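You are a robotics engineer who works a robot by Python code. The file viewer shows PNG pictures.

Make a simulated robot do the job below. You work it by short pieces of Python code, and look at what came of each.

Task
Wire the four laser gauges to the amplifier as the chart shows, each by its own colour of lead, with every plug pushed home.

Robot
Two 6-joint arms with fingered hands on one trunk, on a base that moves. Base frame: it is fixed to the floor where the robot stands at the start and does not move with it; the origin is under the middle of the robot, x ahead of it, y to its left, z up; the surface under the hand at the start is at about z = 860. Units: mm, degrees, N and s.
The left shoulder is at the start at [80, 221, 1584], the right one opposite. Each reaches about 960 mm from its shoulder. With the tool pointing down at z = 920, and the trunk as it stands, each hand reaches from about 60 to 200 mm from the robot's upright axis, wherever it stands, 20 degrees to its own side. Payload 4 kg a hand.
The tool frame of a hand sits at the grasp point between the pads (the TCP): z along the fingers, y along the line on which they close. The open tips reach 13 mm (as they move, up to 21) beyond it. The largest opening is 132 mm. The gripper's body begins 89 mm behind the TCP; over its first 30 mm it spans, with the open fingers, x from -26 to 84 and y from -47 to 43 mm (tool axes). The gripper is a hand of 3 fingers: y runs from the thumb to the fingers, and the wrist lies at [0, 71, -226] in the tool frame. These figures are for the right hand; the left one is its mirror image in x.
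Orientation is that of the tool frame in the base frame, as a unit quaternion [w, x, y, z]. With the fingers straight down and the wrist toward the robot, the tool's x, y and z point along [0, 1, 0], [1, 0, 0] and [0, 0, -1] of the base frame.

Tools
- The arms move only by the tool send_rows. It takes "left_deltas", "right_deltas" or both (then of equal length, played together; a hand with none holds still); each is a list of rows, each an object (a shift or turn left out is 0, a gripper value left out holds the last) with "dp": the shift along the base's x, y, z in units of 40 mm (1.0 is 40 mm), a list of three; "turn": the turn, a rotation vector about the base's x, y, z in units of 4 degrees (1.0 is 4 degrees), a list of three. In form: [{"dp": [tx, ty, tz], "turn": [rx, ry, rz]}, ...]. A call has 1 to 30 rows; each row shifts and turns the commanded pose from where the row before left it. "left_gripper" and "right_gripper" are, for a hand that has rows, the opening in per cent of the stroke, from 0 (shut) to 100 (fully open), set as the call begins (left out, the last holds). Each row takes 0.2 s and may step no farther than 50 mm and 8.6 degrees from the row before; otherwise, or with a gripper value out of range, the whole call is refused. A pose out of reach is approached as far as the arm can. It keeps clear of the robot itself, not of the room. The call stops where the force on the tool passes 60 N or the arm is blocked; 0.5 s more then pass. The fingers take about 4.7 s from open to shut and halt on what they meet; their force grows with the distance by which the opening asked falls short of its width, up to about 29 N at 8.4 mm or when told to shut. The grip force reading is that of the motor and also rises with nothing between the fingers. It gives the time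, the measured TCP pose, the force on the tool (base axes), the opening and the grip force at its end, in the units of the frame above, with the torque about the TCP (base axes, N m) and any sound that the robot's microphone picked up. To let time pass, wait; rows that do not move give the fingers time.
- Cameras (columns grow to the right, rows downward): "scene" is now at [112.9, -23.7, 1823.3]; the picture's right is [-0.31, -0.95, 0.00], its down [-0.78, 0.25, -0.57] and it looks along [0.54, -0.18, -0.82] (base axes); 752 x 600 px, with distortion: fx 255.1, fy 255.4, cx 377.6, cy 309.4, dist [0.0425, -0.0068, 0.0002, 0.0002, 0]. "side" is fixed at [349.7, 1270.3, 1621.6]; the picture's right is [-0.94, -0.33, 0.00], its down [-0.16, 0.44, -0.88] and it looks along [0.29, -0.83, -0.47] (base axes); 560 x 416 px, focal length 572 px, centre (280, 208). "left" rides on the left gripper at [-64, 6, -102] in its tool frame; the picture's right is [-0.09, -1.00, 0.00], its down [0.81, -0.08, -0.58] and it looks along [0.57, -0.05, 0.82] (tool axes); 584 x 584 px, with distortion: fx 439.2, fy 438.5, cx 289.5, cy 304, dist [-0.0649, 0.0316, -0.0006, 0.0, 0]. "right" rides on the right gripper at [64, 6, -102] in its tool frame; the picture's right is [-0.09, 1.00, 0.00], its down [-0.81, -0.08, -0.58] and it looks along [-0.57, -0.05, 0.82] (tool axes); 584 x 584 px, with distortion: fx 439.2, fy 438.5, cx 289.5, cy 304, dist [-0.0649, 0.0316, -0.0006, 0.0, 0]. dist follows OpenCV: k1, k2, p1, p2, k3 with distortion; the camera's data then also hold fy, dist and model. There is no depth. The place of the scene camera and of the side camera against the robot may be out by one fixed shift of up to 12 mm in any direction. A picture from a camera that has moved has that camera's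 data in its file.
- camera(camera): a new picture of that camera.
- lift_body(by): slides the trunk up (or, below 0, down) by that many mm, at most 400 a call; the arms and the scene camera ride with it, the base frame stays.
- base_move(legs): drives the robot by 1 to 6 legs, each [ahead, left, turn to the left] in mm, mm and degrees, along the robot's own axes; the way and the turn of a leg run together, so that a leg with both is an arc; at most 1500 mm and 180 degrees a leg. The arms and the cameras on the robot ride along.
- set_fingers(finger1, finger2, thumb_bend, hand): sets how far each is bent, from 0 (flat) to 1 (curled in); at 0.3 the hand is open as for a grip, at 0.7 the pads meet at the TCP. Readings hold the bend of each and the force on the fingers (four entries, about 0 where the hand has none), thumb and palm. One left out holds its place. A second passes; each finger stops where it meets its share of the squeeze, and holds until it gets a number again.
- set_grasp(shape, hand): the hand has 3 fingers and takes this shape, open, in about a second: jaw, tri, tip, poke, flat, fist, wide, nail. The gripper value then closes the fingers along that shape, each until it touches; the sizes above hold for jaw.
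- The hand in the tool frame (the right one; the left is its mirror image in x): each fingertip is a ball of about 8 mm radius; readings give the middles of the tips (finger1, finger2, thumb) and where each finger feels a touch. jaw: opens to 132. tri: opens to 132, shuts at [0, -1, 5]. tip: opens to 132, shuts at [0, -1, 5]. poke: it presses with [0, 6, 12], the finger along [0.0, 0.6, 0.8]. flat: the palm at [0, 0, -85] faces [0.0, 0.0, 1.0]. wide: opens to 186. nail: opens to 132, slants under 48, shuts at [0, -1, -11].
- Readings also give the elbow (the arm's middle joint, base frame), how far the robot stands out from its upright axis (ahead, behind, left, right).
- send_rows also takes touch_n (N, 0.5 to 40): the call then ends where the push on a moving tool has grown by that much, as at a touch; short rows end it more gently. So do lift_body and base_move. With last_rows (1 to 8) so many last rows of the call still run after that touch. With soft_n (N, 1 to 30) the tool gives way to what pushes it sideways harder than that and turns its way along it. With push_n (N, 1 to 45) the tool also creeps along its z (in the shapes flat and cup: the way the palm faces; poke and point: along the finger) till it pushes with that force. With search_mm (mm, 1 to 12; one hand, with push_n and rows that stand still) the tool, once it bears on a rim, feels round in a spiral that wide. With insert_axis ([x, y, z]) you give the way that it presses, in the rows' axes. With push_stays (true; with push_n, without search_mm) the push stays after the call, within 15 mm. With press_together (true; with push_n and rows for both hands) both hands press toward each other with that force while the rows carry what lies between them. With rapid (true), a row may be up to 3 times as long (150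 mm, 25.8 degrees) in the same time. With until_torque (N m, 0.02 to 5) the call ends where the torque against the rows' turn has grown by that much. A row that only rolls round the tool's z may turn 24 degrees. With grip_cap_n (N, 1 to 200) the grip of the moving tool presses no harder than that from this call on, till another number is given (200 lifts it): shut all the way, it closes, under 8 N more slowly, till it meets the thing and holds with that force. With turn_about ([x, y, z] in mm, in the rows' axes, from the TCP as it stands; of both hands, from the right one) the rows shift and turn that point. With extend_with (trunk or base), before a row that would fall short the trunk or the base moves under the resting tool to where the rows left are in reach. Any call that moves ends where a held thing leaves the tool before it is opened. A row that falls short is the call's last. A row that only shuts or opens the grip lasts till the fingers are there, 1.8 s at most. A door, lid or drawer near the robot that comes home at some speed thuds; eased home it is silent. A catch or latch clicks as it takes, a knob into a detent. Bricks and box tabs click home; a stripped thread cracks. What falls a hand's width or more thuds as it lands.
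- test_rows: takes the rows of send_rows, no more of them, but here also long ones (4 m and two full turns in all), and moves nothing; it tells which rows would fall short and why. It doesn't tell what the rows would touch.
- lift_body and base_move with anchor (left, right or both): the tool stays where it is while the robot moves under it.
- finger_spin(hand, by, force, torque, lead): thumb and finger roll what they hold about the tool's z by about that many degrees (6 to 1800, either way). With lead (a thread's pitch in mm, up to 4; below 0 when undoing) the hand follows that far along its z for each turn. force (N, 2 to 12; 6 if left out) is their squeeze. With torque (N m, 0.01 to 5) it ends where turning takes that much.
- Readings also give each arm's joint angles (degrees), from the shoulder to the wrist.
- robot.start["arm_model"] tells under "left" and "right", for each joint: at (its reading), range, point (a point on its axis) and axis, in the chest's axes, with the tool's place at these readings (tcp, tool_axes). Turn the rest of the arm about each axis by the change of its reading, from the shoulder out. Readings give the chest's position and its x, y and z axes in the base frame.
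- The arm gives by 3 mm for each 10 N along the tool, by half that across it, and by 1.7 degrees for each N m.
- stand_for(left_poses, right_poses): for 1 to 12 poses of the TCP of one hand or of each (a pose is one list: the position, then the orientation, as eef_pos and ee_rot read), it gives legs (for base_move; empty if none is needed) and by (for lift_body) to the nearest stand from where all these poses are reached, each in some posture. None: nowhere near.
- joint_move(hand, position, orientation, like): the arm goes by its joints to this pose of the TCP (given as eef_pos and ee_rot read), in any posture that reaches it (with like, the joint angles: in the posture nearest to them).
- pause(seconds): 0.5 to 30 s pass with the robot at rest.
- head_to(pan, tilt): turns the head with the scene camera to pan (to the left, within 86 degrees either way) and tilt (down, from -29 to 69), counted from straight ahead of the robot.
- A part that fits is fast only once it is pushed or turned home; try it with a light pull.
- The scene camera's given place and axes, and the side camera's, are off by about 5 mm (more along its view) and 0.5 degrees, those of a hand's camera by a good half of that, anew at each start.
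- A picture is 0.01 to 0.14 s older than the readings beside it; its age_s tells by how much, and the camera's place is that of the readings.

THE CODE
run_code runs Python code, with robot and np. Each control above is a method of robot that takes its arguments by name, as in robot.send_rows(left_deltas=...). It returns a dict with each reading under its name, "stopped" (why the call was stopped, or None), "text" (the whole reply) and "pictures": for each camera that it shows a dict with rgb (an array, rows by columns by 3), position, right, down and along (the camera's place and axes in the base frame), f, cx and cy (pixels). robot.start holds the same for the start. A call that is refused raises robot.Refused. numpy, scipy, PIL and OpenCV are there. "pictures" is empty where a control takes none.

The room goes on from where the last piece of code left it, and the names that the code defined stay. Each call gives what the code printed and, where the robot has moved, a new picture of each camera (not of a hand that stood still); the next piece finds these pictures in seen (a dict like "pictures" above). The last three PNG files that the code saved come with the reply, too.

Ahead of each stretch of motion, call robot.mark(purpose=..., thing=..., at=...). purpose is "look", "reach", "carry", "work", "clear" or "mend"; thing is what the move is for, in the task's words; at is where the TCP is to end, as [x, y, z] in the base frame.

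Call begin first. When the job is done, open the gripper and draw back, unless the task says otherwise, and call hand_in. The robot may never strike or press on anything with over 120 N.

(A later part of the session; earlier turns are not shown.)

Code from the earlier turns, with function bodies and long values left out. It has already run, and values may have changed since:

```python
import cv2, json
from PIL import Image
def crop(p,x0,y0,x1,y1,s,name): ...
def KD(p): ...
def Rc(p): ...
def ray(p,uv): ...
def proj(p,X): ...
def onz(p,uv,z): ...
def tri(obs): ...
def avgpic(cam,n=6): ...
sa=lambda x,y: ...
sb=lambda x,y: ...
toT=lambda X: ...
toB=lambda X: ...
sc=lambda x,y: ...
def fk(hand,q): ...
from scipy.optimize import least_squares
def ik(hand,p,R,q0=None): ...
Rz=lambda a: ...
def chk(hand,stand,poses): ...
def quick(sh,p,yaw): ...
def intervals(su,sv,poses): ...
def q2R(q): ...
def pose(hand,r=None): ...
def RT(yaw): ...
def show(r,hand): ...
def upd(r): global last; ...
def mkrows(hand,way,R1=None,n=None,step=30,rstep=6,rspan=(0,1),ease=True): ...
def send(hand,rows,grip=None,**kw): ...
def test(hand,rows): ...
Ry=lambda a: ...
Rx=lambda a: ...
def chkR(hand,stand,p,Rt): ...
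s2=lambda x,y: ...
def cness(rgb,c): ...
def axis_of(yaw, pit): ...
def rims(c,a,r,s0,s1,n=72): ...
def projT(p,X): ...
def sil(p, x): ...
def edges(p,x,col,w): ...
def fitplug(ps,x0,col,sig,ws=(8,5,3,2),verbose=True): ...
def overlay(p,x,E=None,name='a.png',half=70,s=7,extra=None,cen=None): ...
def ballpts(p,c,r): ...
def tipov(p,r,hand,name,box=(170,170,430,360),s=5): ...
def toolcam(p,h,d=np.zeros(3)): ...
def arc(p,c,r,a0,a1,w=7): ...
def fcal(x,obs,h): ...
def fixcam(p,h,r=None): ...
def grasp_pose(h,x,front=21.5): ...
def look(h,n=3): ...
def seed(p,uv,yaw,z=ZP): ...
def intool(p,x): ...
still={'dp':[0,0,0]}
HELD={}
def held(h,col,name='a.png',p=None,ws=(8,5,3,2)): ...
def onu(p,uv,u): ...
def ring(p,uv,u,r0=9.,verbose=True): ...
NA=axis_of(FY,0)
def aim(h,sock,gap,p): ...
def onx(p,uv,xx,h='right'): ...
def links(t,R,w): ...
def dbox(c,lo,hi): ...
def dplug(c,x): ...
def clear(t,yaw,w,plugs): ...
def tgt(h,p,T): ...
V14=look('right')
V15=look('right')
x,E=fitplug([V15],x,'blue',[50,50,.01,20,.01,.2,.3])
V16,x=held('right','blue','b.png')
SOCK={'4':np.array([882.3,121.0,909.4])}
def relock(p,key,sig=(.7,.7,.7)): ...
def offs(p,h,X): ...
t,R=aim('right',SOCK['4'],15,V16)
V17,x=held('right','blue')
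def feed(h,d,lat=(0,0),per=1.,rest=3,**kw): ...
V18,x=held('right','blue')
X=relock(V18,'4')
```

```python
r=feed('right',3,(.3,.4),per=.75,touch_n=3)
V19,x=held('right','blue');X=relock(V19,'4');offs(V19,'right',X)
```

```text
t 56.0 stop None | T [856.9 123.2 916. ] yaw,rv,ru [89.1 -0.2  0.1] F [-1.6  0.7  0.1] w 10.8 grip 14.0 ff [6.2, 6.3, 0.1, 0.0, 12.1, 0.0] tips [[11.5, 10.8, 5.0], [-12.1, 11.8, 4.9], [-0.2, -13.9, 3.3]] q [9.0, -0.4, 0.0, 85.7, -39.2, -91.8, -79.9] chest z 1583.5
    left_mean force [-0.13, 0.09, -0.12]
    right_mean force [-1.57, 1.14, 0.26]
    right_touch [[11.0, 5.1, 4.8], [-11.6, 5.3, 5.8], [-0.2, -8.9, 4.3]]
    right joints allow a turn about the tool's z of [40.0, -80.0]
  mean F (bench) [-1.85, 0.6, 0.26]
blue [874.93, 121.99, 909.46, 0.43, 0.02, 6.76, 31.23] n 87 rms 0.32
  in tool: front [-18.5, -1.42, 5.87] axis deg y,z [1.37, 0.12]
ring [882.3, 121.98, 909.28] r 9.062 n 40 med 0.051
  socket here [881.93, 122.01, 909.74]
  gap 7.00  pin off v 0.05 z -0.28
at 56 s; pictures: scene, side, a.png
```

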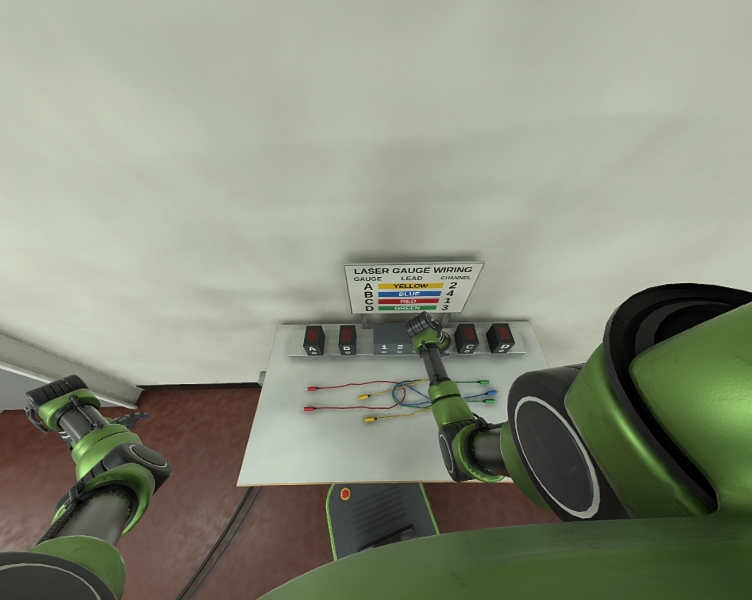

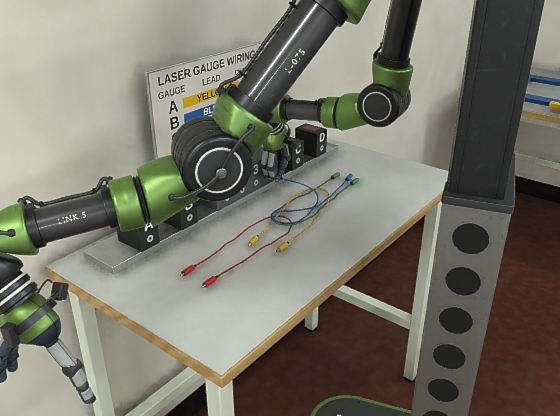

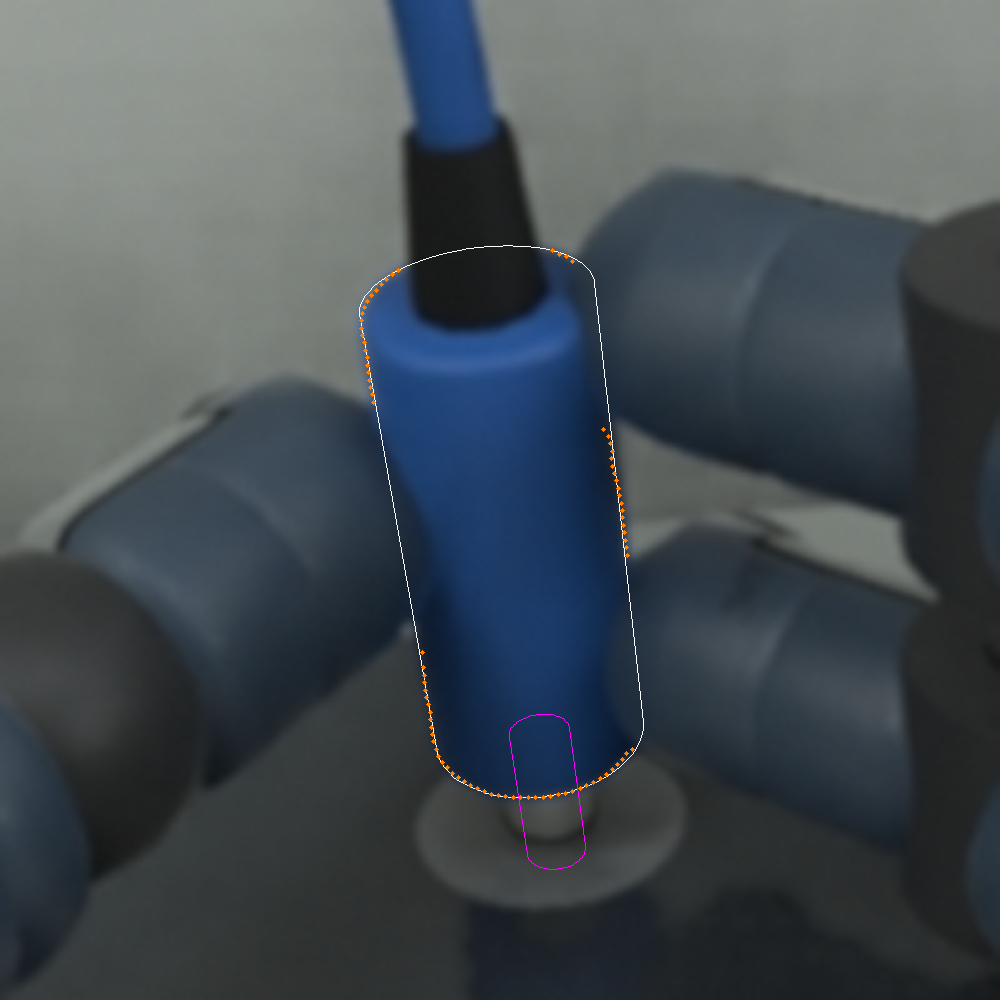

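```python
r=feed('right',2,(0,0),per=.67,touch_n=4)
V20,x=held('right','blue');X=relock(V20,'4');offs(V20,'right',X)
def strip(ps,name,box=(225,180,355,365),s=4):
    x0,y0,x1,y1=box
    im=np.hstack([cv2.resize(p['rgb'][y0:y1,x0:x1],None,fx=s,fy=s,interpolation=cv2.INTER_CUBIC) for p in ps])
    im=(255*(im/255.)**.7).astype(np.uint8);im[::40,::4]=255;Image.fromarray(im).save(name)
strip([V18,V19,V20],'b.png')
```

```text
t 57.4 stop None | T [858.3 122.3 915.4] yaw,rv,ru [89.  -0.2  0.1] F [-2.8  0.5  0.5] w 10.8 grip 14.1 ff [6.3, 6.4, 0.1, 0.1, 12.4, 0.0] tips [[11.5, 10.8, 5.0], [-12.1, 11.8, 4.9], [-0.2, -13.9, 3.3]] q [9.0, -0.2, 0.0, 85.4, -39.2, -91.8, -79.9] chest z 1583.5
    left_mean force [0.35, 0.01, 0.03]
    right_mean force [-2.5, 1.38, 0.51]
    right_touch [[10.4, 5.4, 4.6], [-10.7, 6.6, 5.9], [-0.1, -7.5, 5.3]]
    right joints allow a turn about the tool's z of [50.0, -80.0]
  mean F (bench) [-2.8, 0.54, 0.51]
blue [876.47, 121.57, 908.52, 0.17, -0.04, 6.78, 31.34] n 90 rms 0.29
  in tool: front [-18.56, -1.5, 5.9] axis deg y,z [1.13, 0.17]
ring [882.3, 121.6, 909.46] r 9.007 n 38 med 0.049
  socket here [882.21, 121.61, 909.57]
  gap 5.74  pin off v 0.01 z -1.06
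at 57 s; pictures: scene, side, a.png, b.png
```

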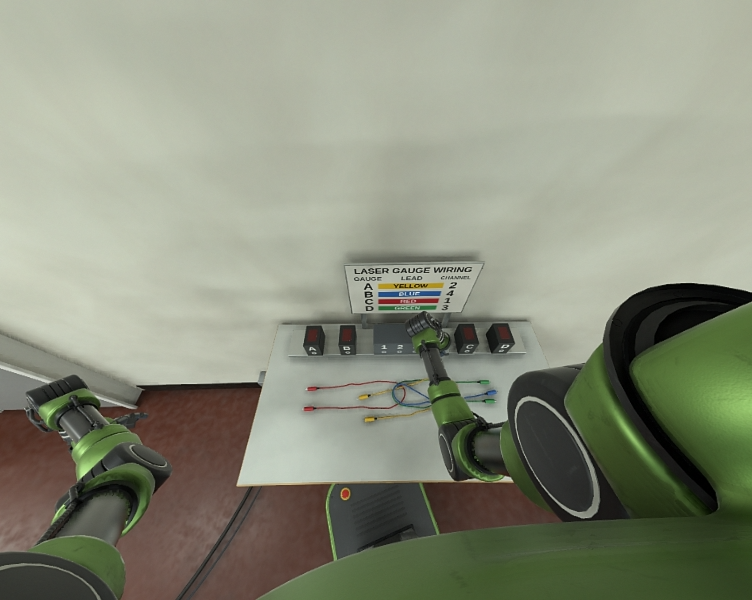

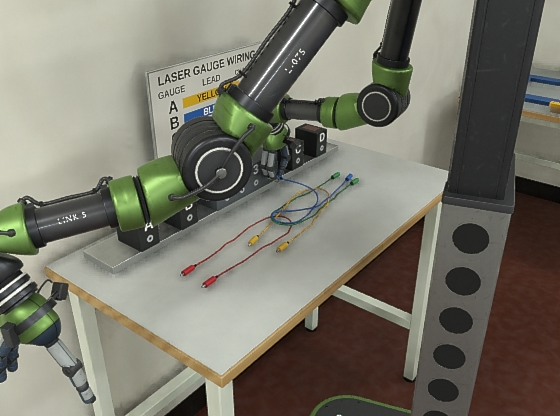

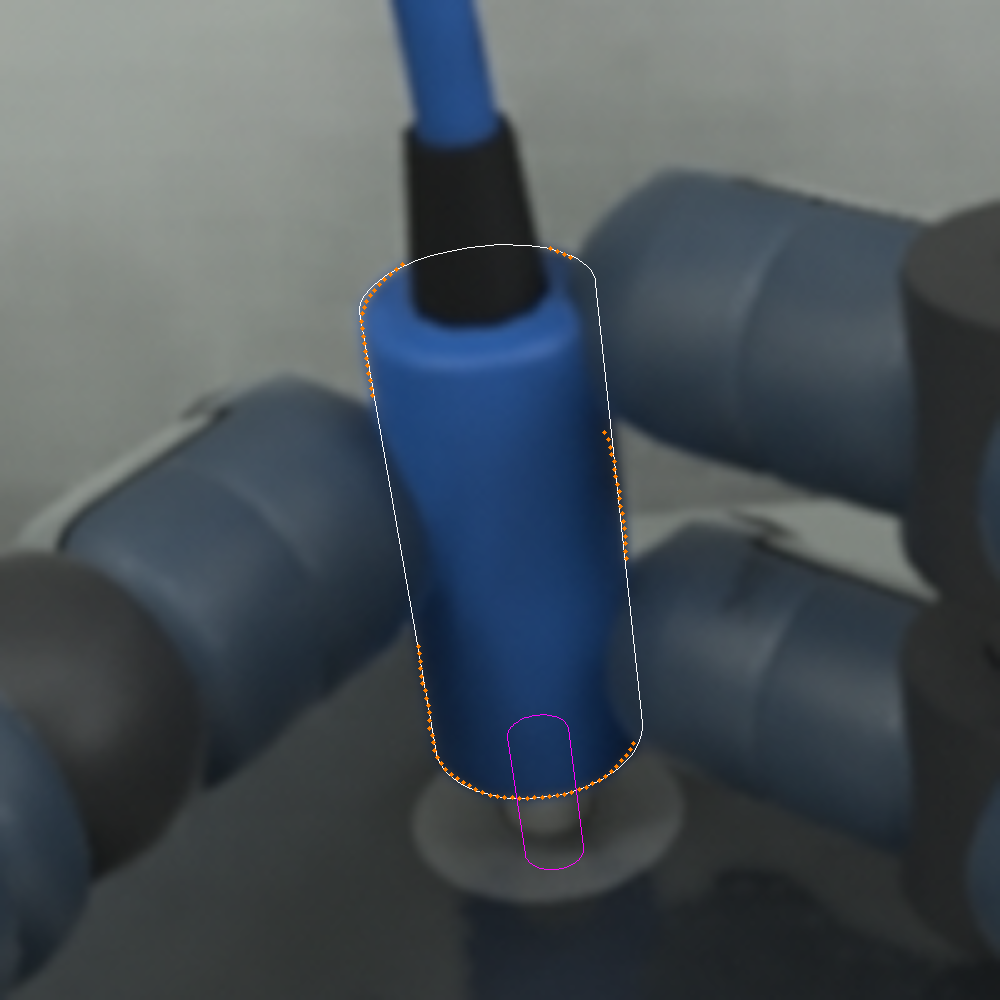

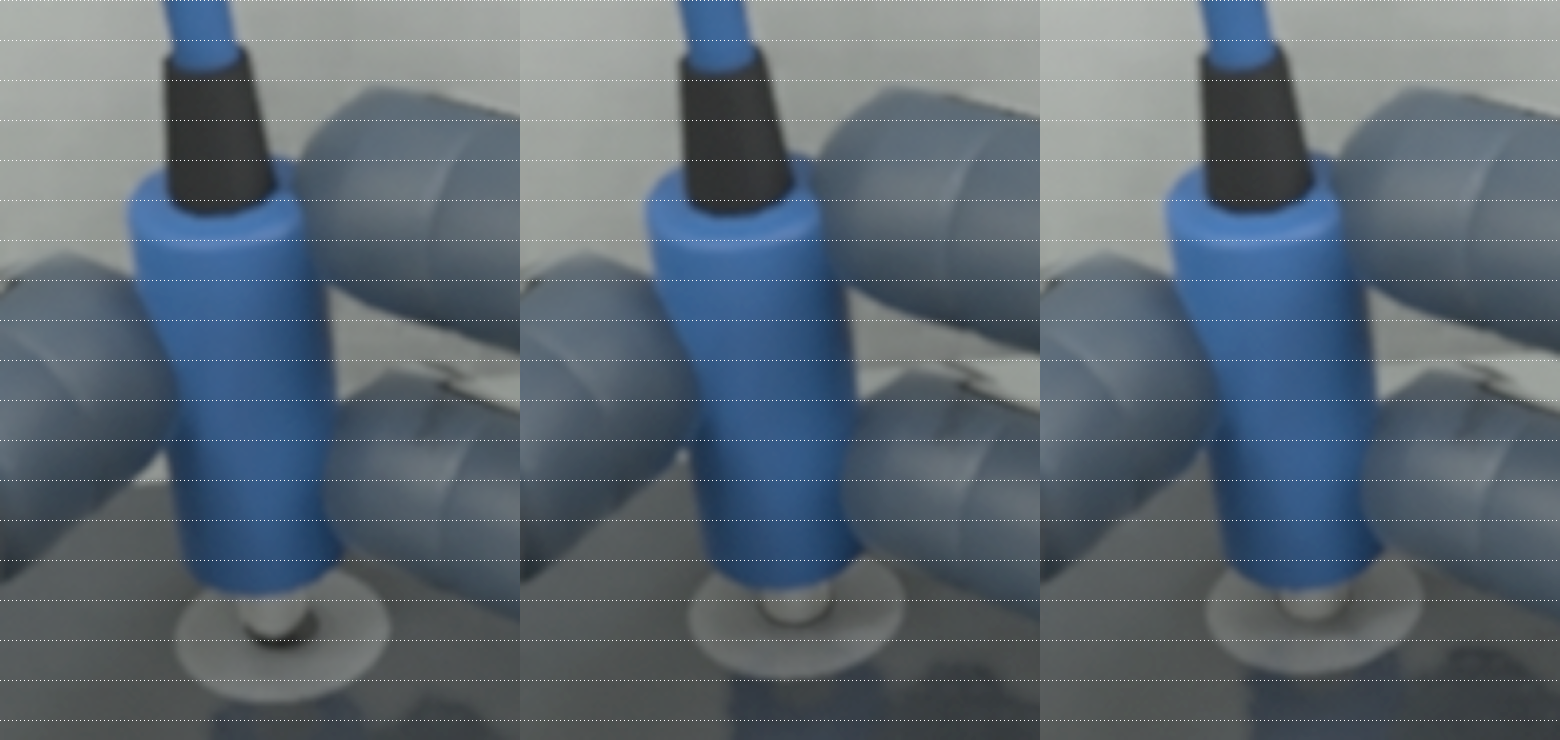

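```python
def truegap(p,h,key):
    "gap with the pin in the hole: where the plug's axis meets the ray through the ring's middle"
    s0=SOCK[key];c,rr,uv=ring(p,projT(p,s0),s0[0],verbose=False);c,rr,uv=ring(p,uv,s0[0],verbose=False)
    o,d=ray(p,uv);f,a=HELD[h];F=p['t']+p['R']@f;A=p['R']@a
    k=np.linalg.lstsq(np.c_[A,-d],o-F,rcond=None)[0];print('  gap along axis %.2f (ring r %.2f)'%(k[0],rr));return k[0]
truegap(V20,'right','4')
r=feed('right',3,(0,0),per=.75,touch_n=5)
V21,x=held('right','blue',None);truegap(V21,'right','4')
strip([V19,V20,V21],'b.png')
```

```text
gap along axis 6.58 (ring r 9.01)
t 59.0 stop None | T [860.2 123.6 915.5] yaw,rv,ru [89.  0. -0.] F [-5.3  0.8 -0.3] w 10.9 grip 13.8 ff [6.2, 6.3, 0.0, 0.0, 12.2, 0.0] tips [[11.5, 10.8, 5.0], [-12.1, 11.8, 4.9], [-0.2, -13.9, 3.3]] q [9.1, 0.2, 0.0, 85.0, -39.2, -92.0, -80.1] chest z 1584.4
    left_mean force [-0.17, -0.29, -0.21]
    right_mean force [-4.96, 1.98, -0.09]
    right_touch [[10.3, 5.2, 4.1], [-10.3, 5.2, 6.0], [0.3, -8.4, 5.5]]
    right joints allow a turn about the tool's z of [40.0, -80.0]
  mean F (bench) [-5.33, 0.35, -0.09]
blue [877.51, 122.13, 909.25, 0.42, -0.27, 6.76, 31.17] n 88 rms 0.32
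  in tool: front [-18.08, -1.54, 5.94] axis deg y,z [1.41, 0.23]
  gap along axis 4.70 (ring r 9.11)
at 59 s; pictures: scene, side, b.png
```

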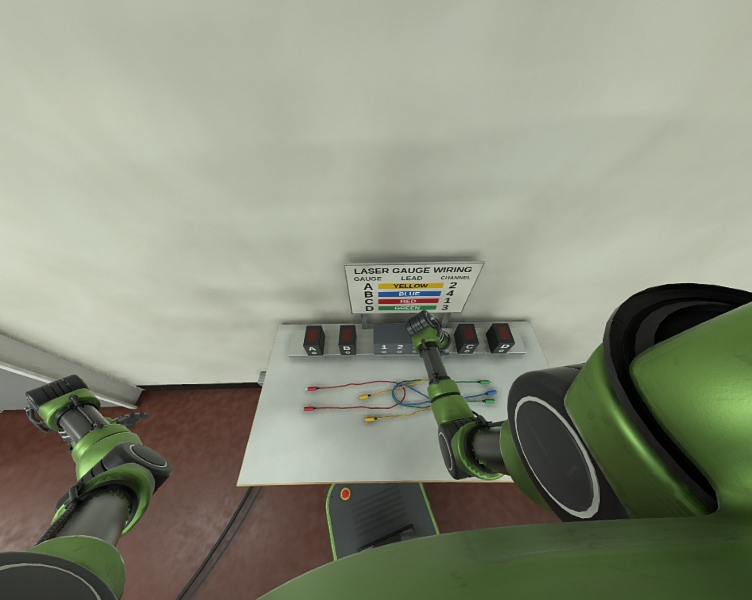

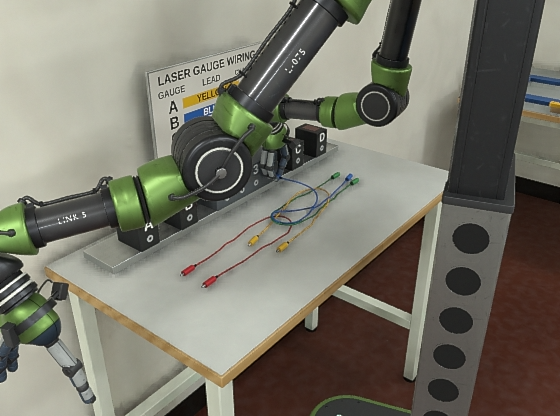

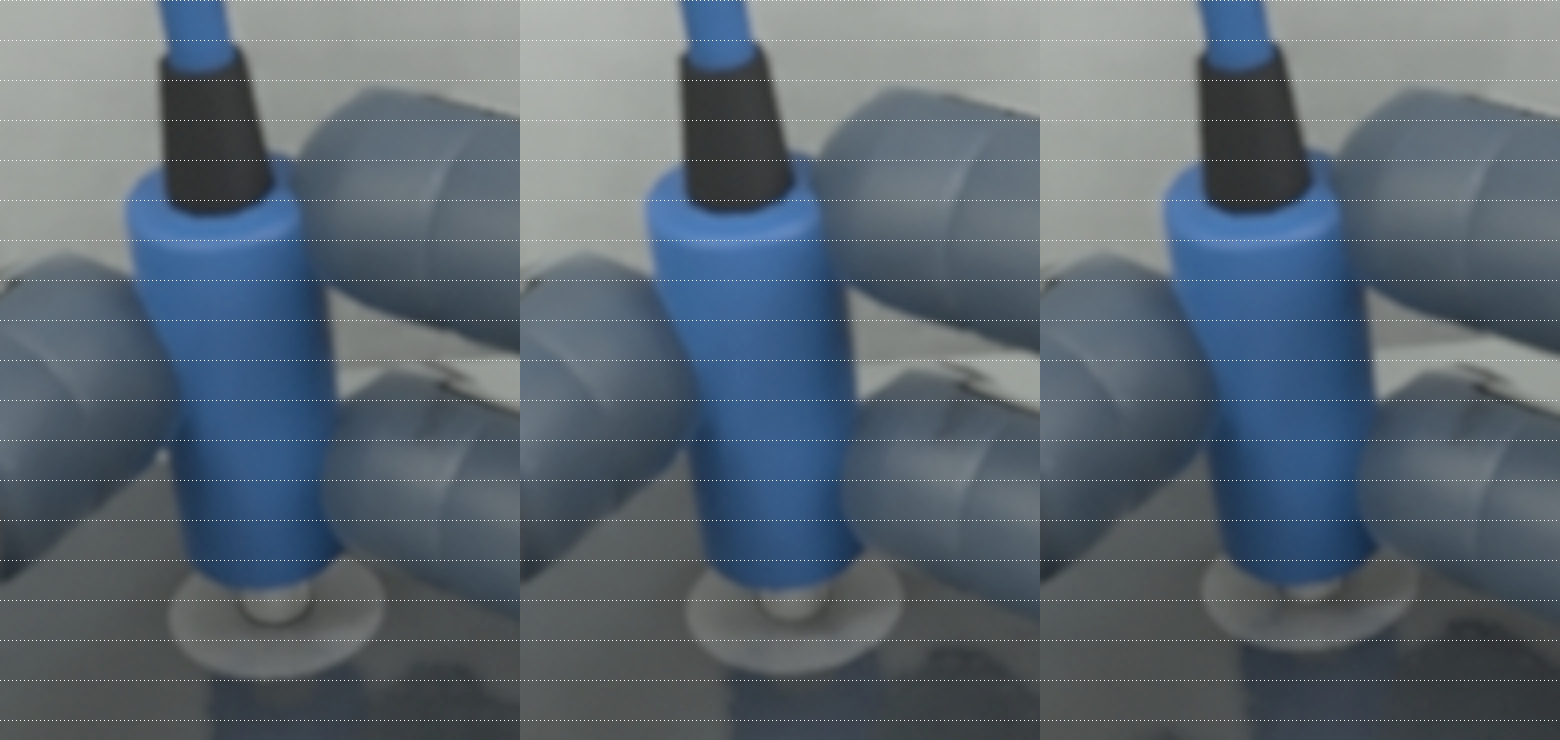

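```python
r=feed('right',3,(0,-.3),per=.75,touch_n=5)
V22,x=held('right','blue',None);truegap(V22,'right','4')
strip([V20,V21,V22],'b.png');print(r['right_moment'])
```

```text
t 60.6 stop None | T [861.  123.4 916.4] yaw,rv,ru [89.   0.1  0.1] F [-8.3  0.2  0.4] w 11.3 grip 14.0 ff [6.0, 6.8, 0.0, 0.0, 12.7, 0.0] tips [[11.5, 10.8, 5.0], [-12.6, 11.3, 3.4], [-0.3, -15.3, 2.0]] q [9.1, 0.6, 0.0, 84.4, -39.2, -92.0, -80.1] chest z 1582.9
    left_mean force [0.17, -0.3, -0.08]
    right_mean force [-7.9, 3.04, 0.7]
    right_touch [[11.3, 4.8, 4.9], [-11.0, 4.2, 6.1], [-0.5, -8.0, 4.6]]
    right joints allow a turn about the tool's z of [50.0, -80.0]
  mean F (bench) [-8.45, 0.45, 0.7]
blue [878.55, 121.31, 909.65, -0.07, -0.49, 6.78, 31.32] n 89 rms 0.3
  in tool: front [-18.12, -1.82, 5.97] axis deg y,z [0.94, 0.28]
  gap along axis 4.07 (ring r 9.13)
[0.01, 0.03, 0.0]
at 61 s; pictures: scene, side, b.png
```

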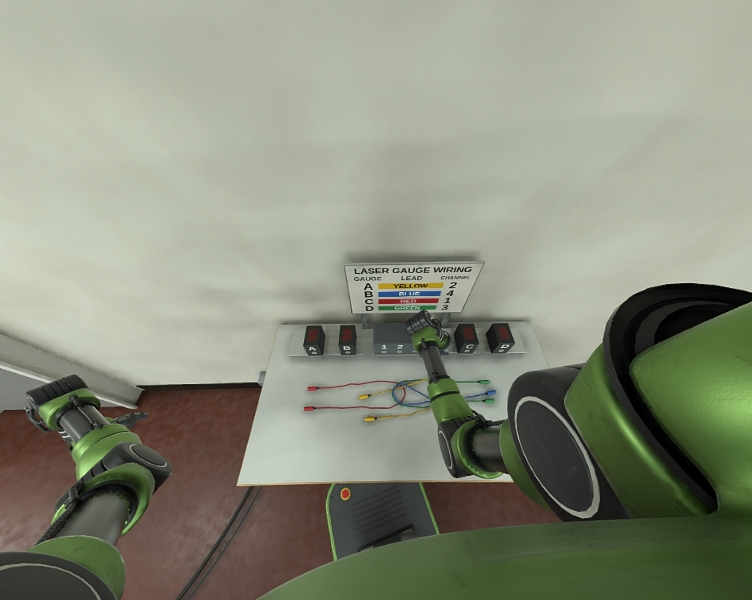

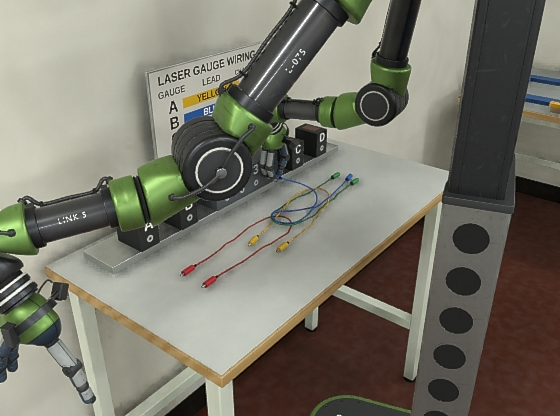

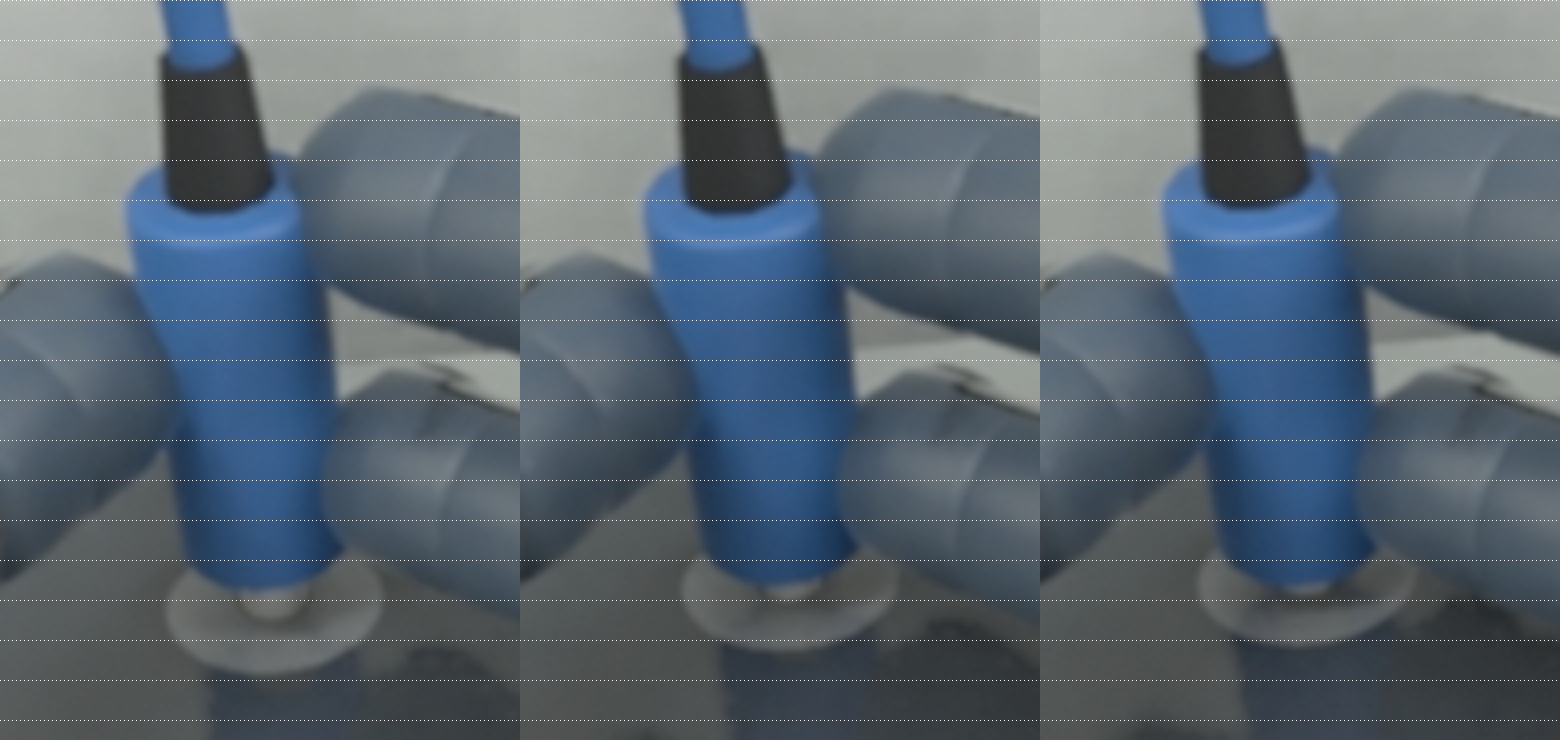

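```python
r=feed('right',3,(0,0),per=.75,touch_n=6)
V23,x=held('right','blue',None);truegap(V23,'right','4')
strip([V21,V22,V23],'b.png');print(r['right_moment'])
```

```text
t 62.2 stop None | T [863.1 123.  915.8] yaw,rv,ru [89.1  0.1  0.2] F [-12.1   2.1   1.2] w 11.4 grip 14.1 ff [5.7, 8.4, 0.0, 0.1, 12.1, 0.0] tips [[11.5, 10.8, 5.0], [-12.6, 11.3, 3.4], [-0.3, -15.3, 2.0]] q [9.3, 1.1, 0.0, 83.8, -39.2, -91.7, -80.1] chest z 1584.0
    left_mean force [-0.6, 0.49, -0.07]
    right_mean force [-10.44, 4.67, 1.69]
    right_touch [[11.6, 4.6, 4.4], [-12.3, 4.4, 6.1], [-0.2, -8.3, 5.8]]
    right joints allow a turn about the tool's z of [50.0, -80.0]
  mean F (bench) [-11.37, 1.22, 1.69]
blue [880.27, 121.09, 908.87, 1.04, -0.55, 6.77, 31.66] n 82 rms 0.24
  in tool: front [-17.15, -1.54, 5.98] axis deg y,z [1.94, 0.31]
  gap along axis 3.05 (ring r 9.12)
[0.02, -0.02, 0.06]
at 62 s; pictures: scene, side, b.png
```

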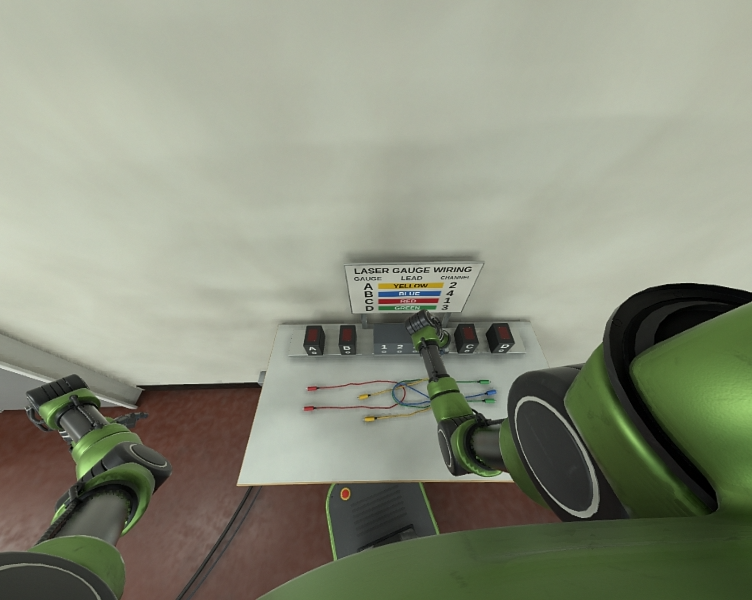

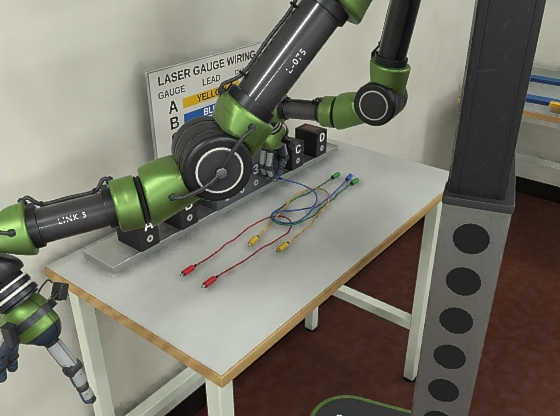

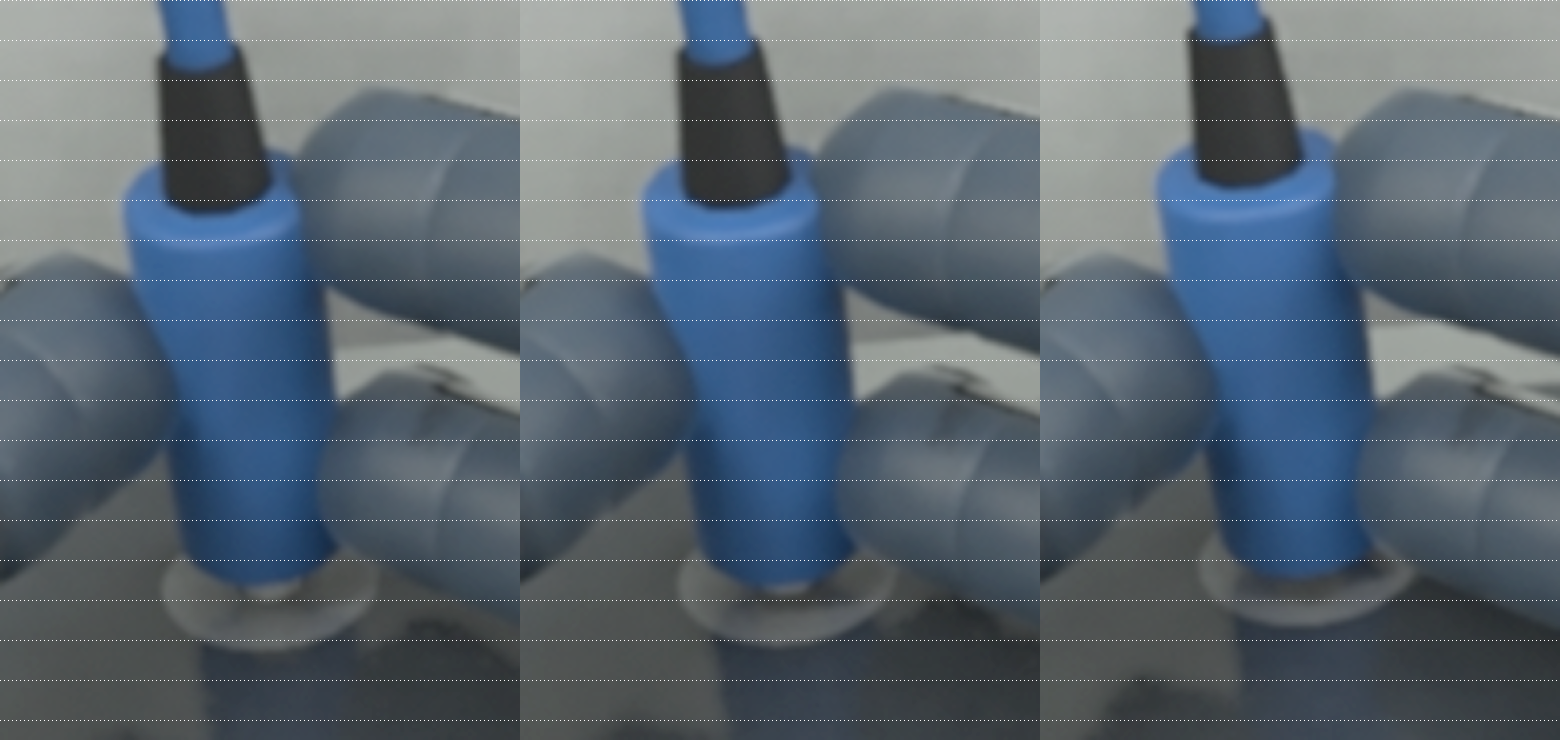

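```python
r=feed('right',-8,(0,0),per=1.6)
V24,x=held('right','blue',None);truegap(V24,'right','4')
strip([V22,V23,V24],'b.png');print(r['right_moment'])
```

```text
t 63.9 stop None | T [862.6 123.8 914.4] yaw,rv,ru [89.1 -0.3  0.2] F [ 2.9  0.  -1.3] w 11.4 grip 14.2 ff [5.6, 6.2, 0.1, 0.1, 12.3, 0.0] tips [[11.5, 10.8, 5.0], [-11.9, 9.6, 3.9], [0.0, -15.4, 4.1]] q [9.0, 0.1, 0.0, 85.1, -39.3, -91.6, -79.7] chest z 1583.7
    left_mean force [0.1, 0.1, 0.1]
    right_mean force [2.56, -1.22, -0.69]
    right_touch [[11.2, 4.6, 4.3], [-11.5, 5.4, 6.7], [0.6, -9.0, 4.9]]
    right joints allow a turn about the tool's z of [40.0, -80.0]
  mean F (bench) [2.81, -0.37, -0.69]
blue [879.96, 121.66, 908.1, 0.13, -0.08, 6.77, 31.5] n 71 rms 0.26
  in tool: front [-17.84, -2.02, 5.99] axis deg y,z [1.02, 0.35]
  gap along axis 3.07 (ring r 9.06)
[0.01, -0.01, 0.0]
at 64 s; pictures: scene, side, b.png
```

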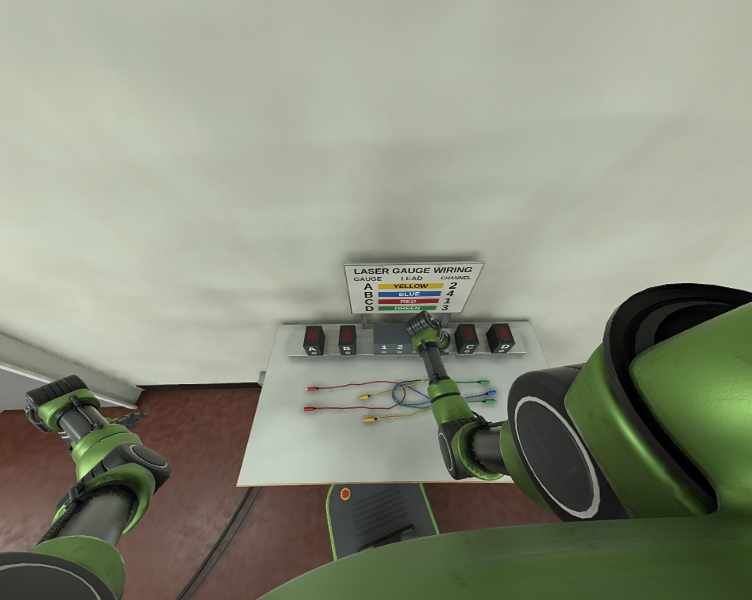

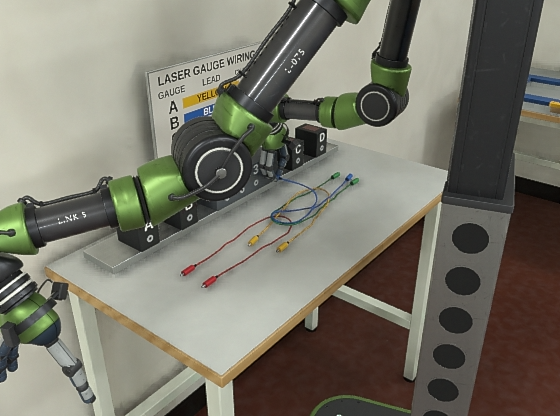

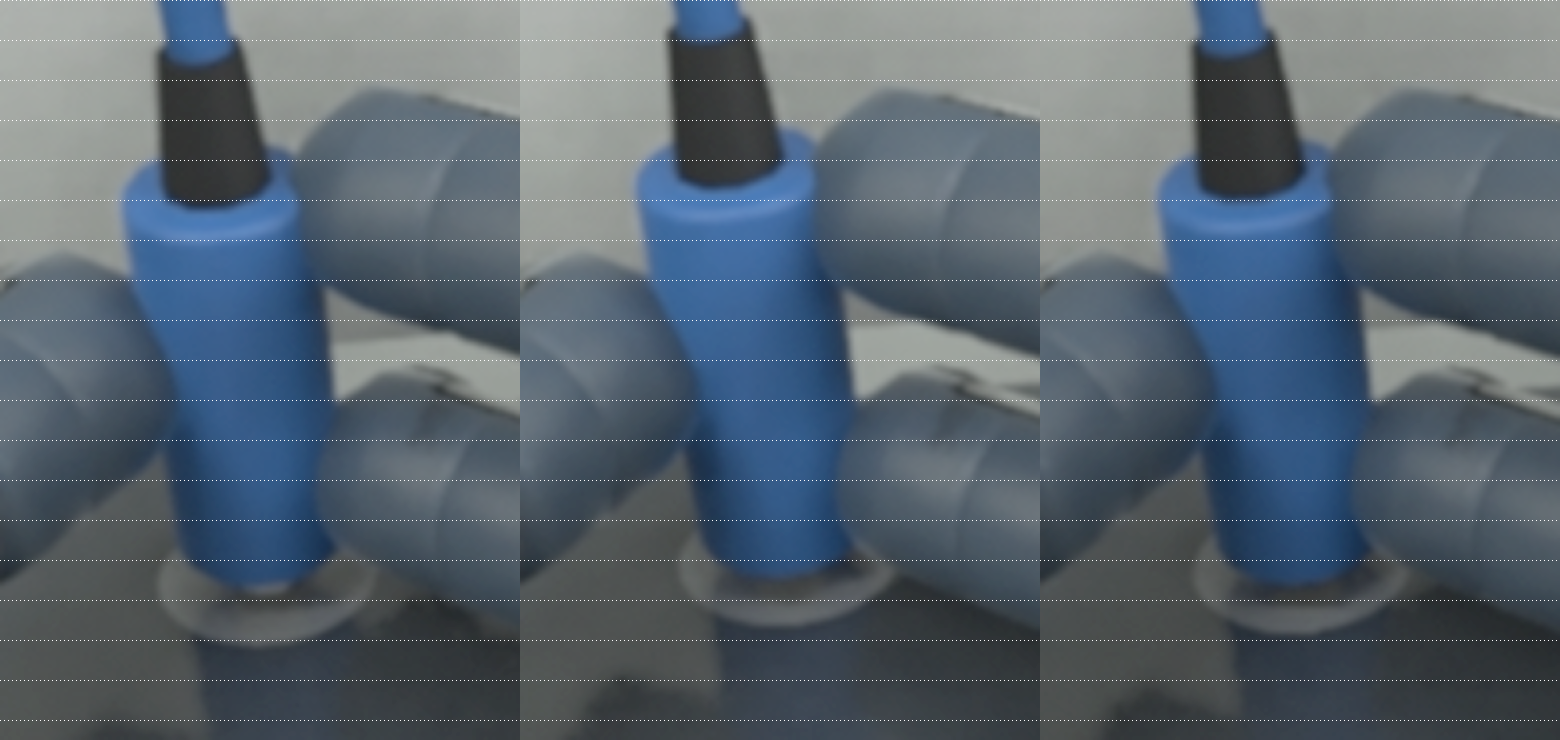

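```python
r=send('right',[still]*3+[{'dp':(toB(-1.5*NA+[0,-.4,0])/40).tolist()}]*3,grip=20)
HELD['right'][0][0]-=5;HELD['right'][0][1]+=1
V25,x=held('right','blue','a.png',ws=(14,10,8,5,3,2));truegap(V25,'right','4');X=relock(V25,'4');offs(V25,'right',X)
strip([V23,V24,V25],'b.png')
```

```text
t 66.4 stop None | T [856.  122.8 913.9] yaw,rv,ru [88.9 -0.2  0.1] F [-0.6  0.1 -0.2] w 20.6 grip 0.1 ff [0.0, 0.1, 0.0, 0.0, 0.1, 0.0] tips [[12.1, 17.4, 5.3], [-11.6, 16.9, 6.0], [0.1, -18.5, 4.0]] q [9.1, -0.7, 0.0, 85.9, -39.2, -91.8, -79.8] chest z 1583.7
    right joints allow a turn about the tool's z of [40.0, -80.0]
blue [879.51, 121.78, 908.08, -0.09, -0.14, 6.72, 31.69] n 167 rms 0.21
  in tool: front [-24.37, -0.89, 6.0] axis deg y,z [1.01, 0.34]
  gap along axis 4.01 (ring r 9.00)
ring [882.3, 121.88, 909.54] r 8.995 n 40 med 0.053
  socket here [882.29, 121.88, 909.56]
  gap 2.78  pin off v -0.07 z -1.49
at 66 s; pictures: scene, right, side, a.png, b.png
```

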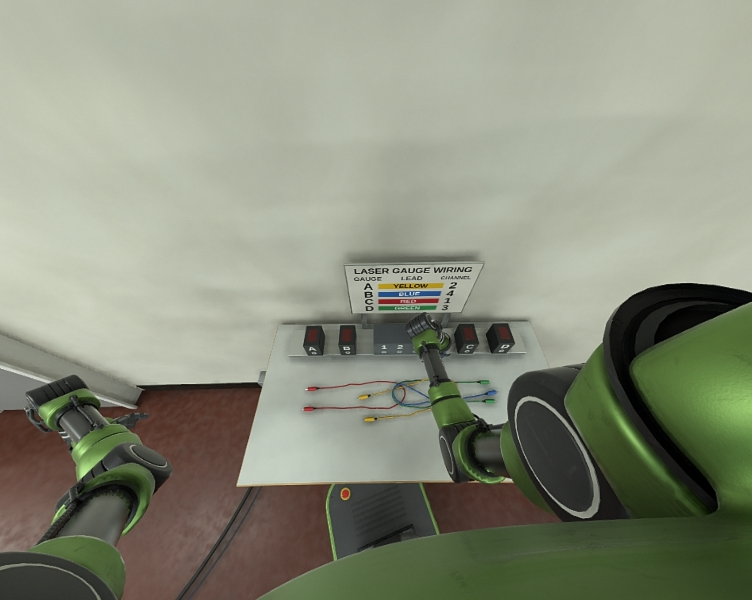

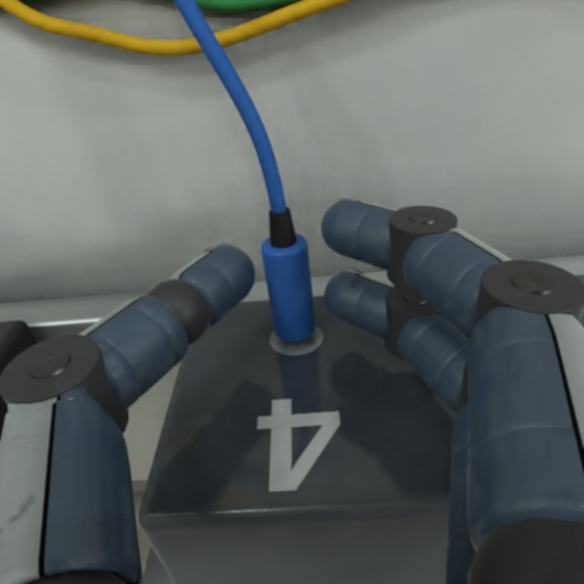

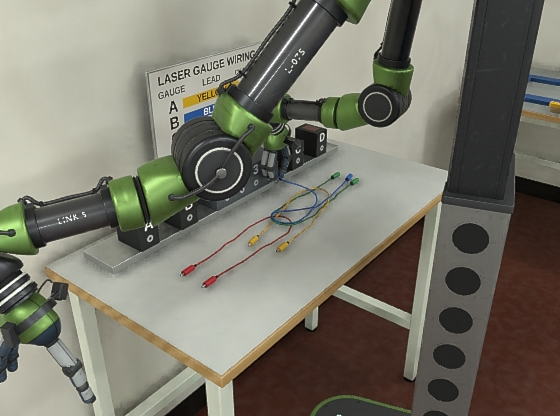

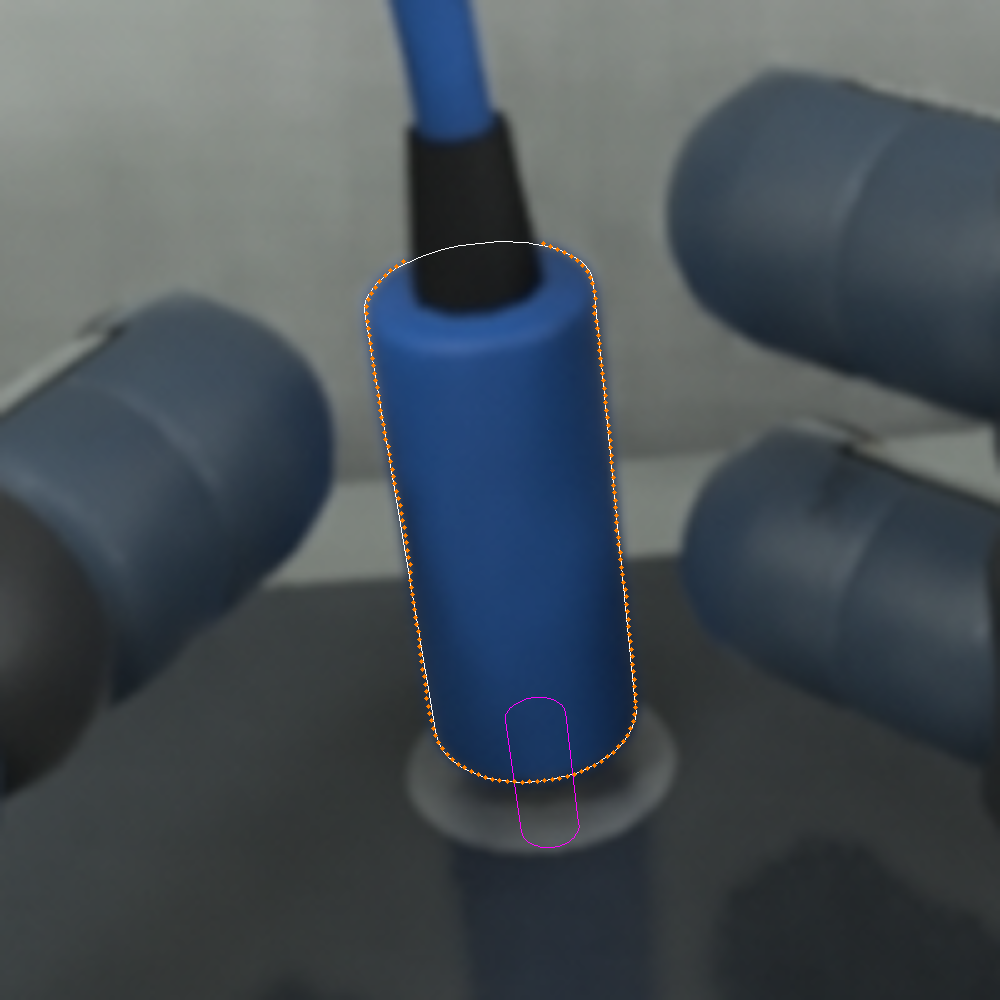

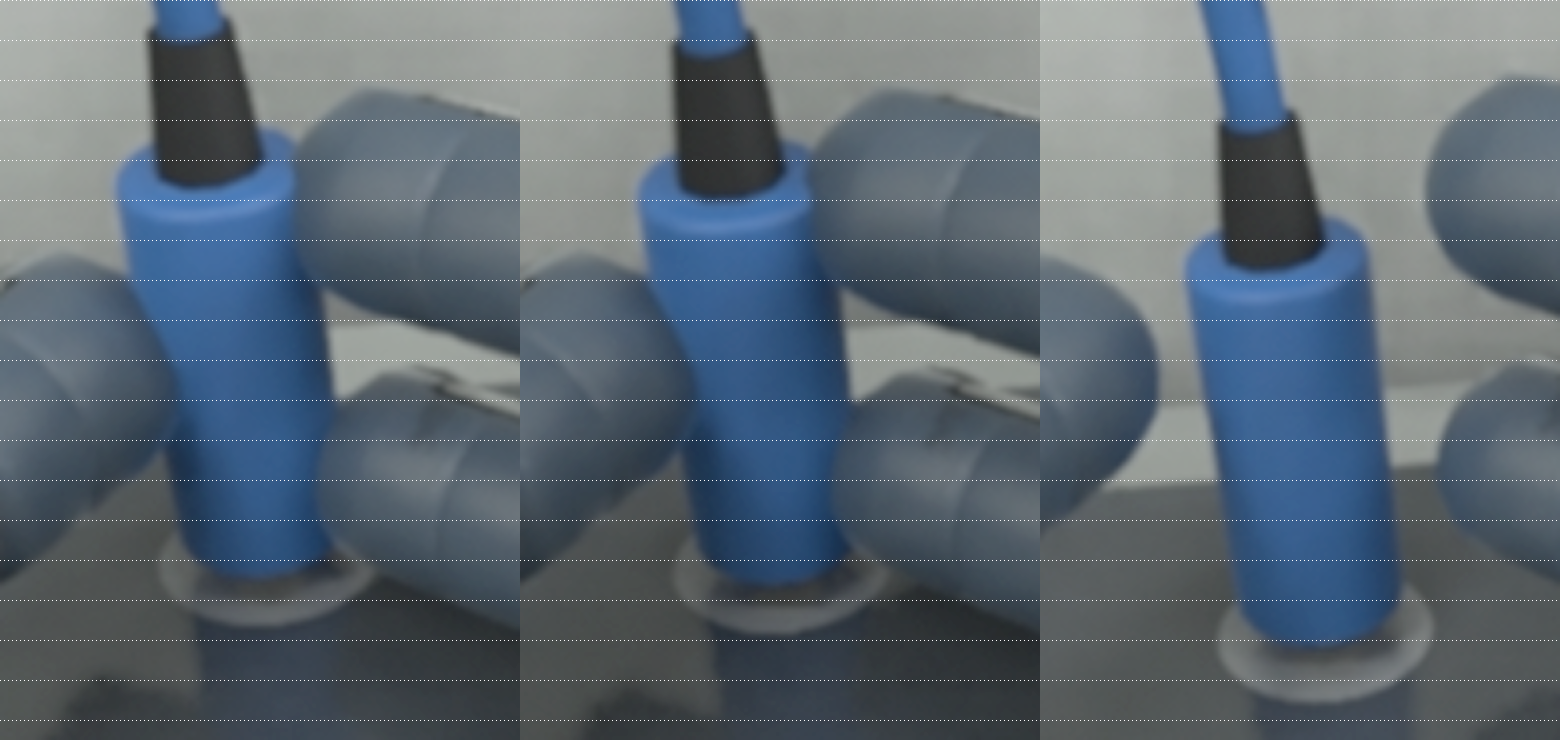

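```python
r=send('right',[{'dp':(toB(1.5*NA+[0,-.4,0])/40).tolist()}]+[still]*4,grip=0,grip_cap_n=22)
HELD['right'][0][0]+=2;HELD['right'][0][2]=4.8
V26,x=held('right','blue',None);truegap(V26,'right','4')
r=feed('right',9,(0,0),per=1,touch_n=12)
V27,x=held('right','blue',None);truegap(V27,'right','4')
strip([V25,V26,V27],'b.png')
```

```text
t 67.9 stop None | T [857.  123.6 917.7] yaw,rv,ru [89.2 -0.3  0.3] F [-2.9  3.6  3.8] w 6.3 grip 11.3 ff [0.0, 6.7, 0.1, 0.1, 0.1, 0.1] tips [[12.5, 4.9, 2.3], [-11.7, 7.2, 2.0], [0.4, -0.2, -1.2]] q [9.2, -0.6, 0.0, 86.1, -39.1, -91.8, -80.2] chest z 1582.3
    left_mean force [0.15, 0.04, 0.02]
    right_mean force [-0.22, 1.34, 1.39]
    right_touch [None, [-12.6, 3.6, 7.6], None]
    right joints allow a turn about the tool's z of [40.0, -80.0]
blue [875.91, 122.15, 912.21, 0.41, -0.11, 6.92, 31.7] n 28 rms 0.13
  in tool: front [-19.13, -2.03, 4.78] axis deg y,z [1.16, 0.34]
  gap along axis 5.29 (ring r 8.98)
t 69.2 stop stopped in row 3 (right hand): the held thing left the tool; the commanded pose is now the measured one | T [859.2 123.5 918.9] yaw,rv,ru [89.  -0.2  0.1] F [-3.7  2.8  4.1] w 2.3 grip 6.5 ff [0.0, 0.0, 0.1, 0.0, 7.7, 0.1] tips [[11.8, 5.4, 4.4], [-12.3, 7.6, 4.2], [0.2, -1.0, -0.4]] q [9.0, -0.2, 0.0, 85.9, -39.2, -92.2, -80.1] chest z 1582.9
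    right_touch [None, None, [-3.4, -0.1, 7.2]]
    right joints allow a turn about the tool's z of [40.0, -80.0]
    stopped in row 3 (right hand) the held thing left the tool; the commanded pose is now the measured one
blue [874.66, 120.46, 913.72, 2.4, -0.16, 6.66, 31.7] n 40 rms 0.23
  in tool: front [-16.36, -3.01, 4.78] axis deg y,z [3.39, 0.33]
  gap along axis 4.13 (ring r 10.39)
at 69 s; pictures: scene, right, side, b.png
```

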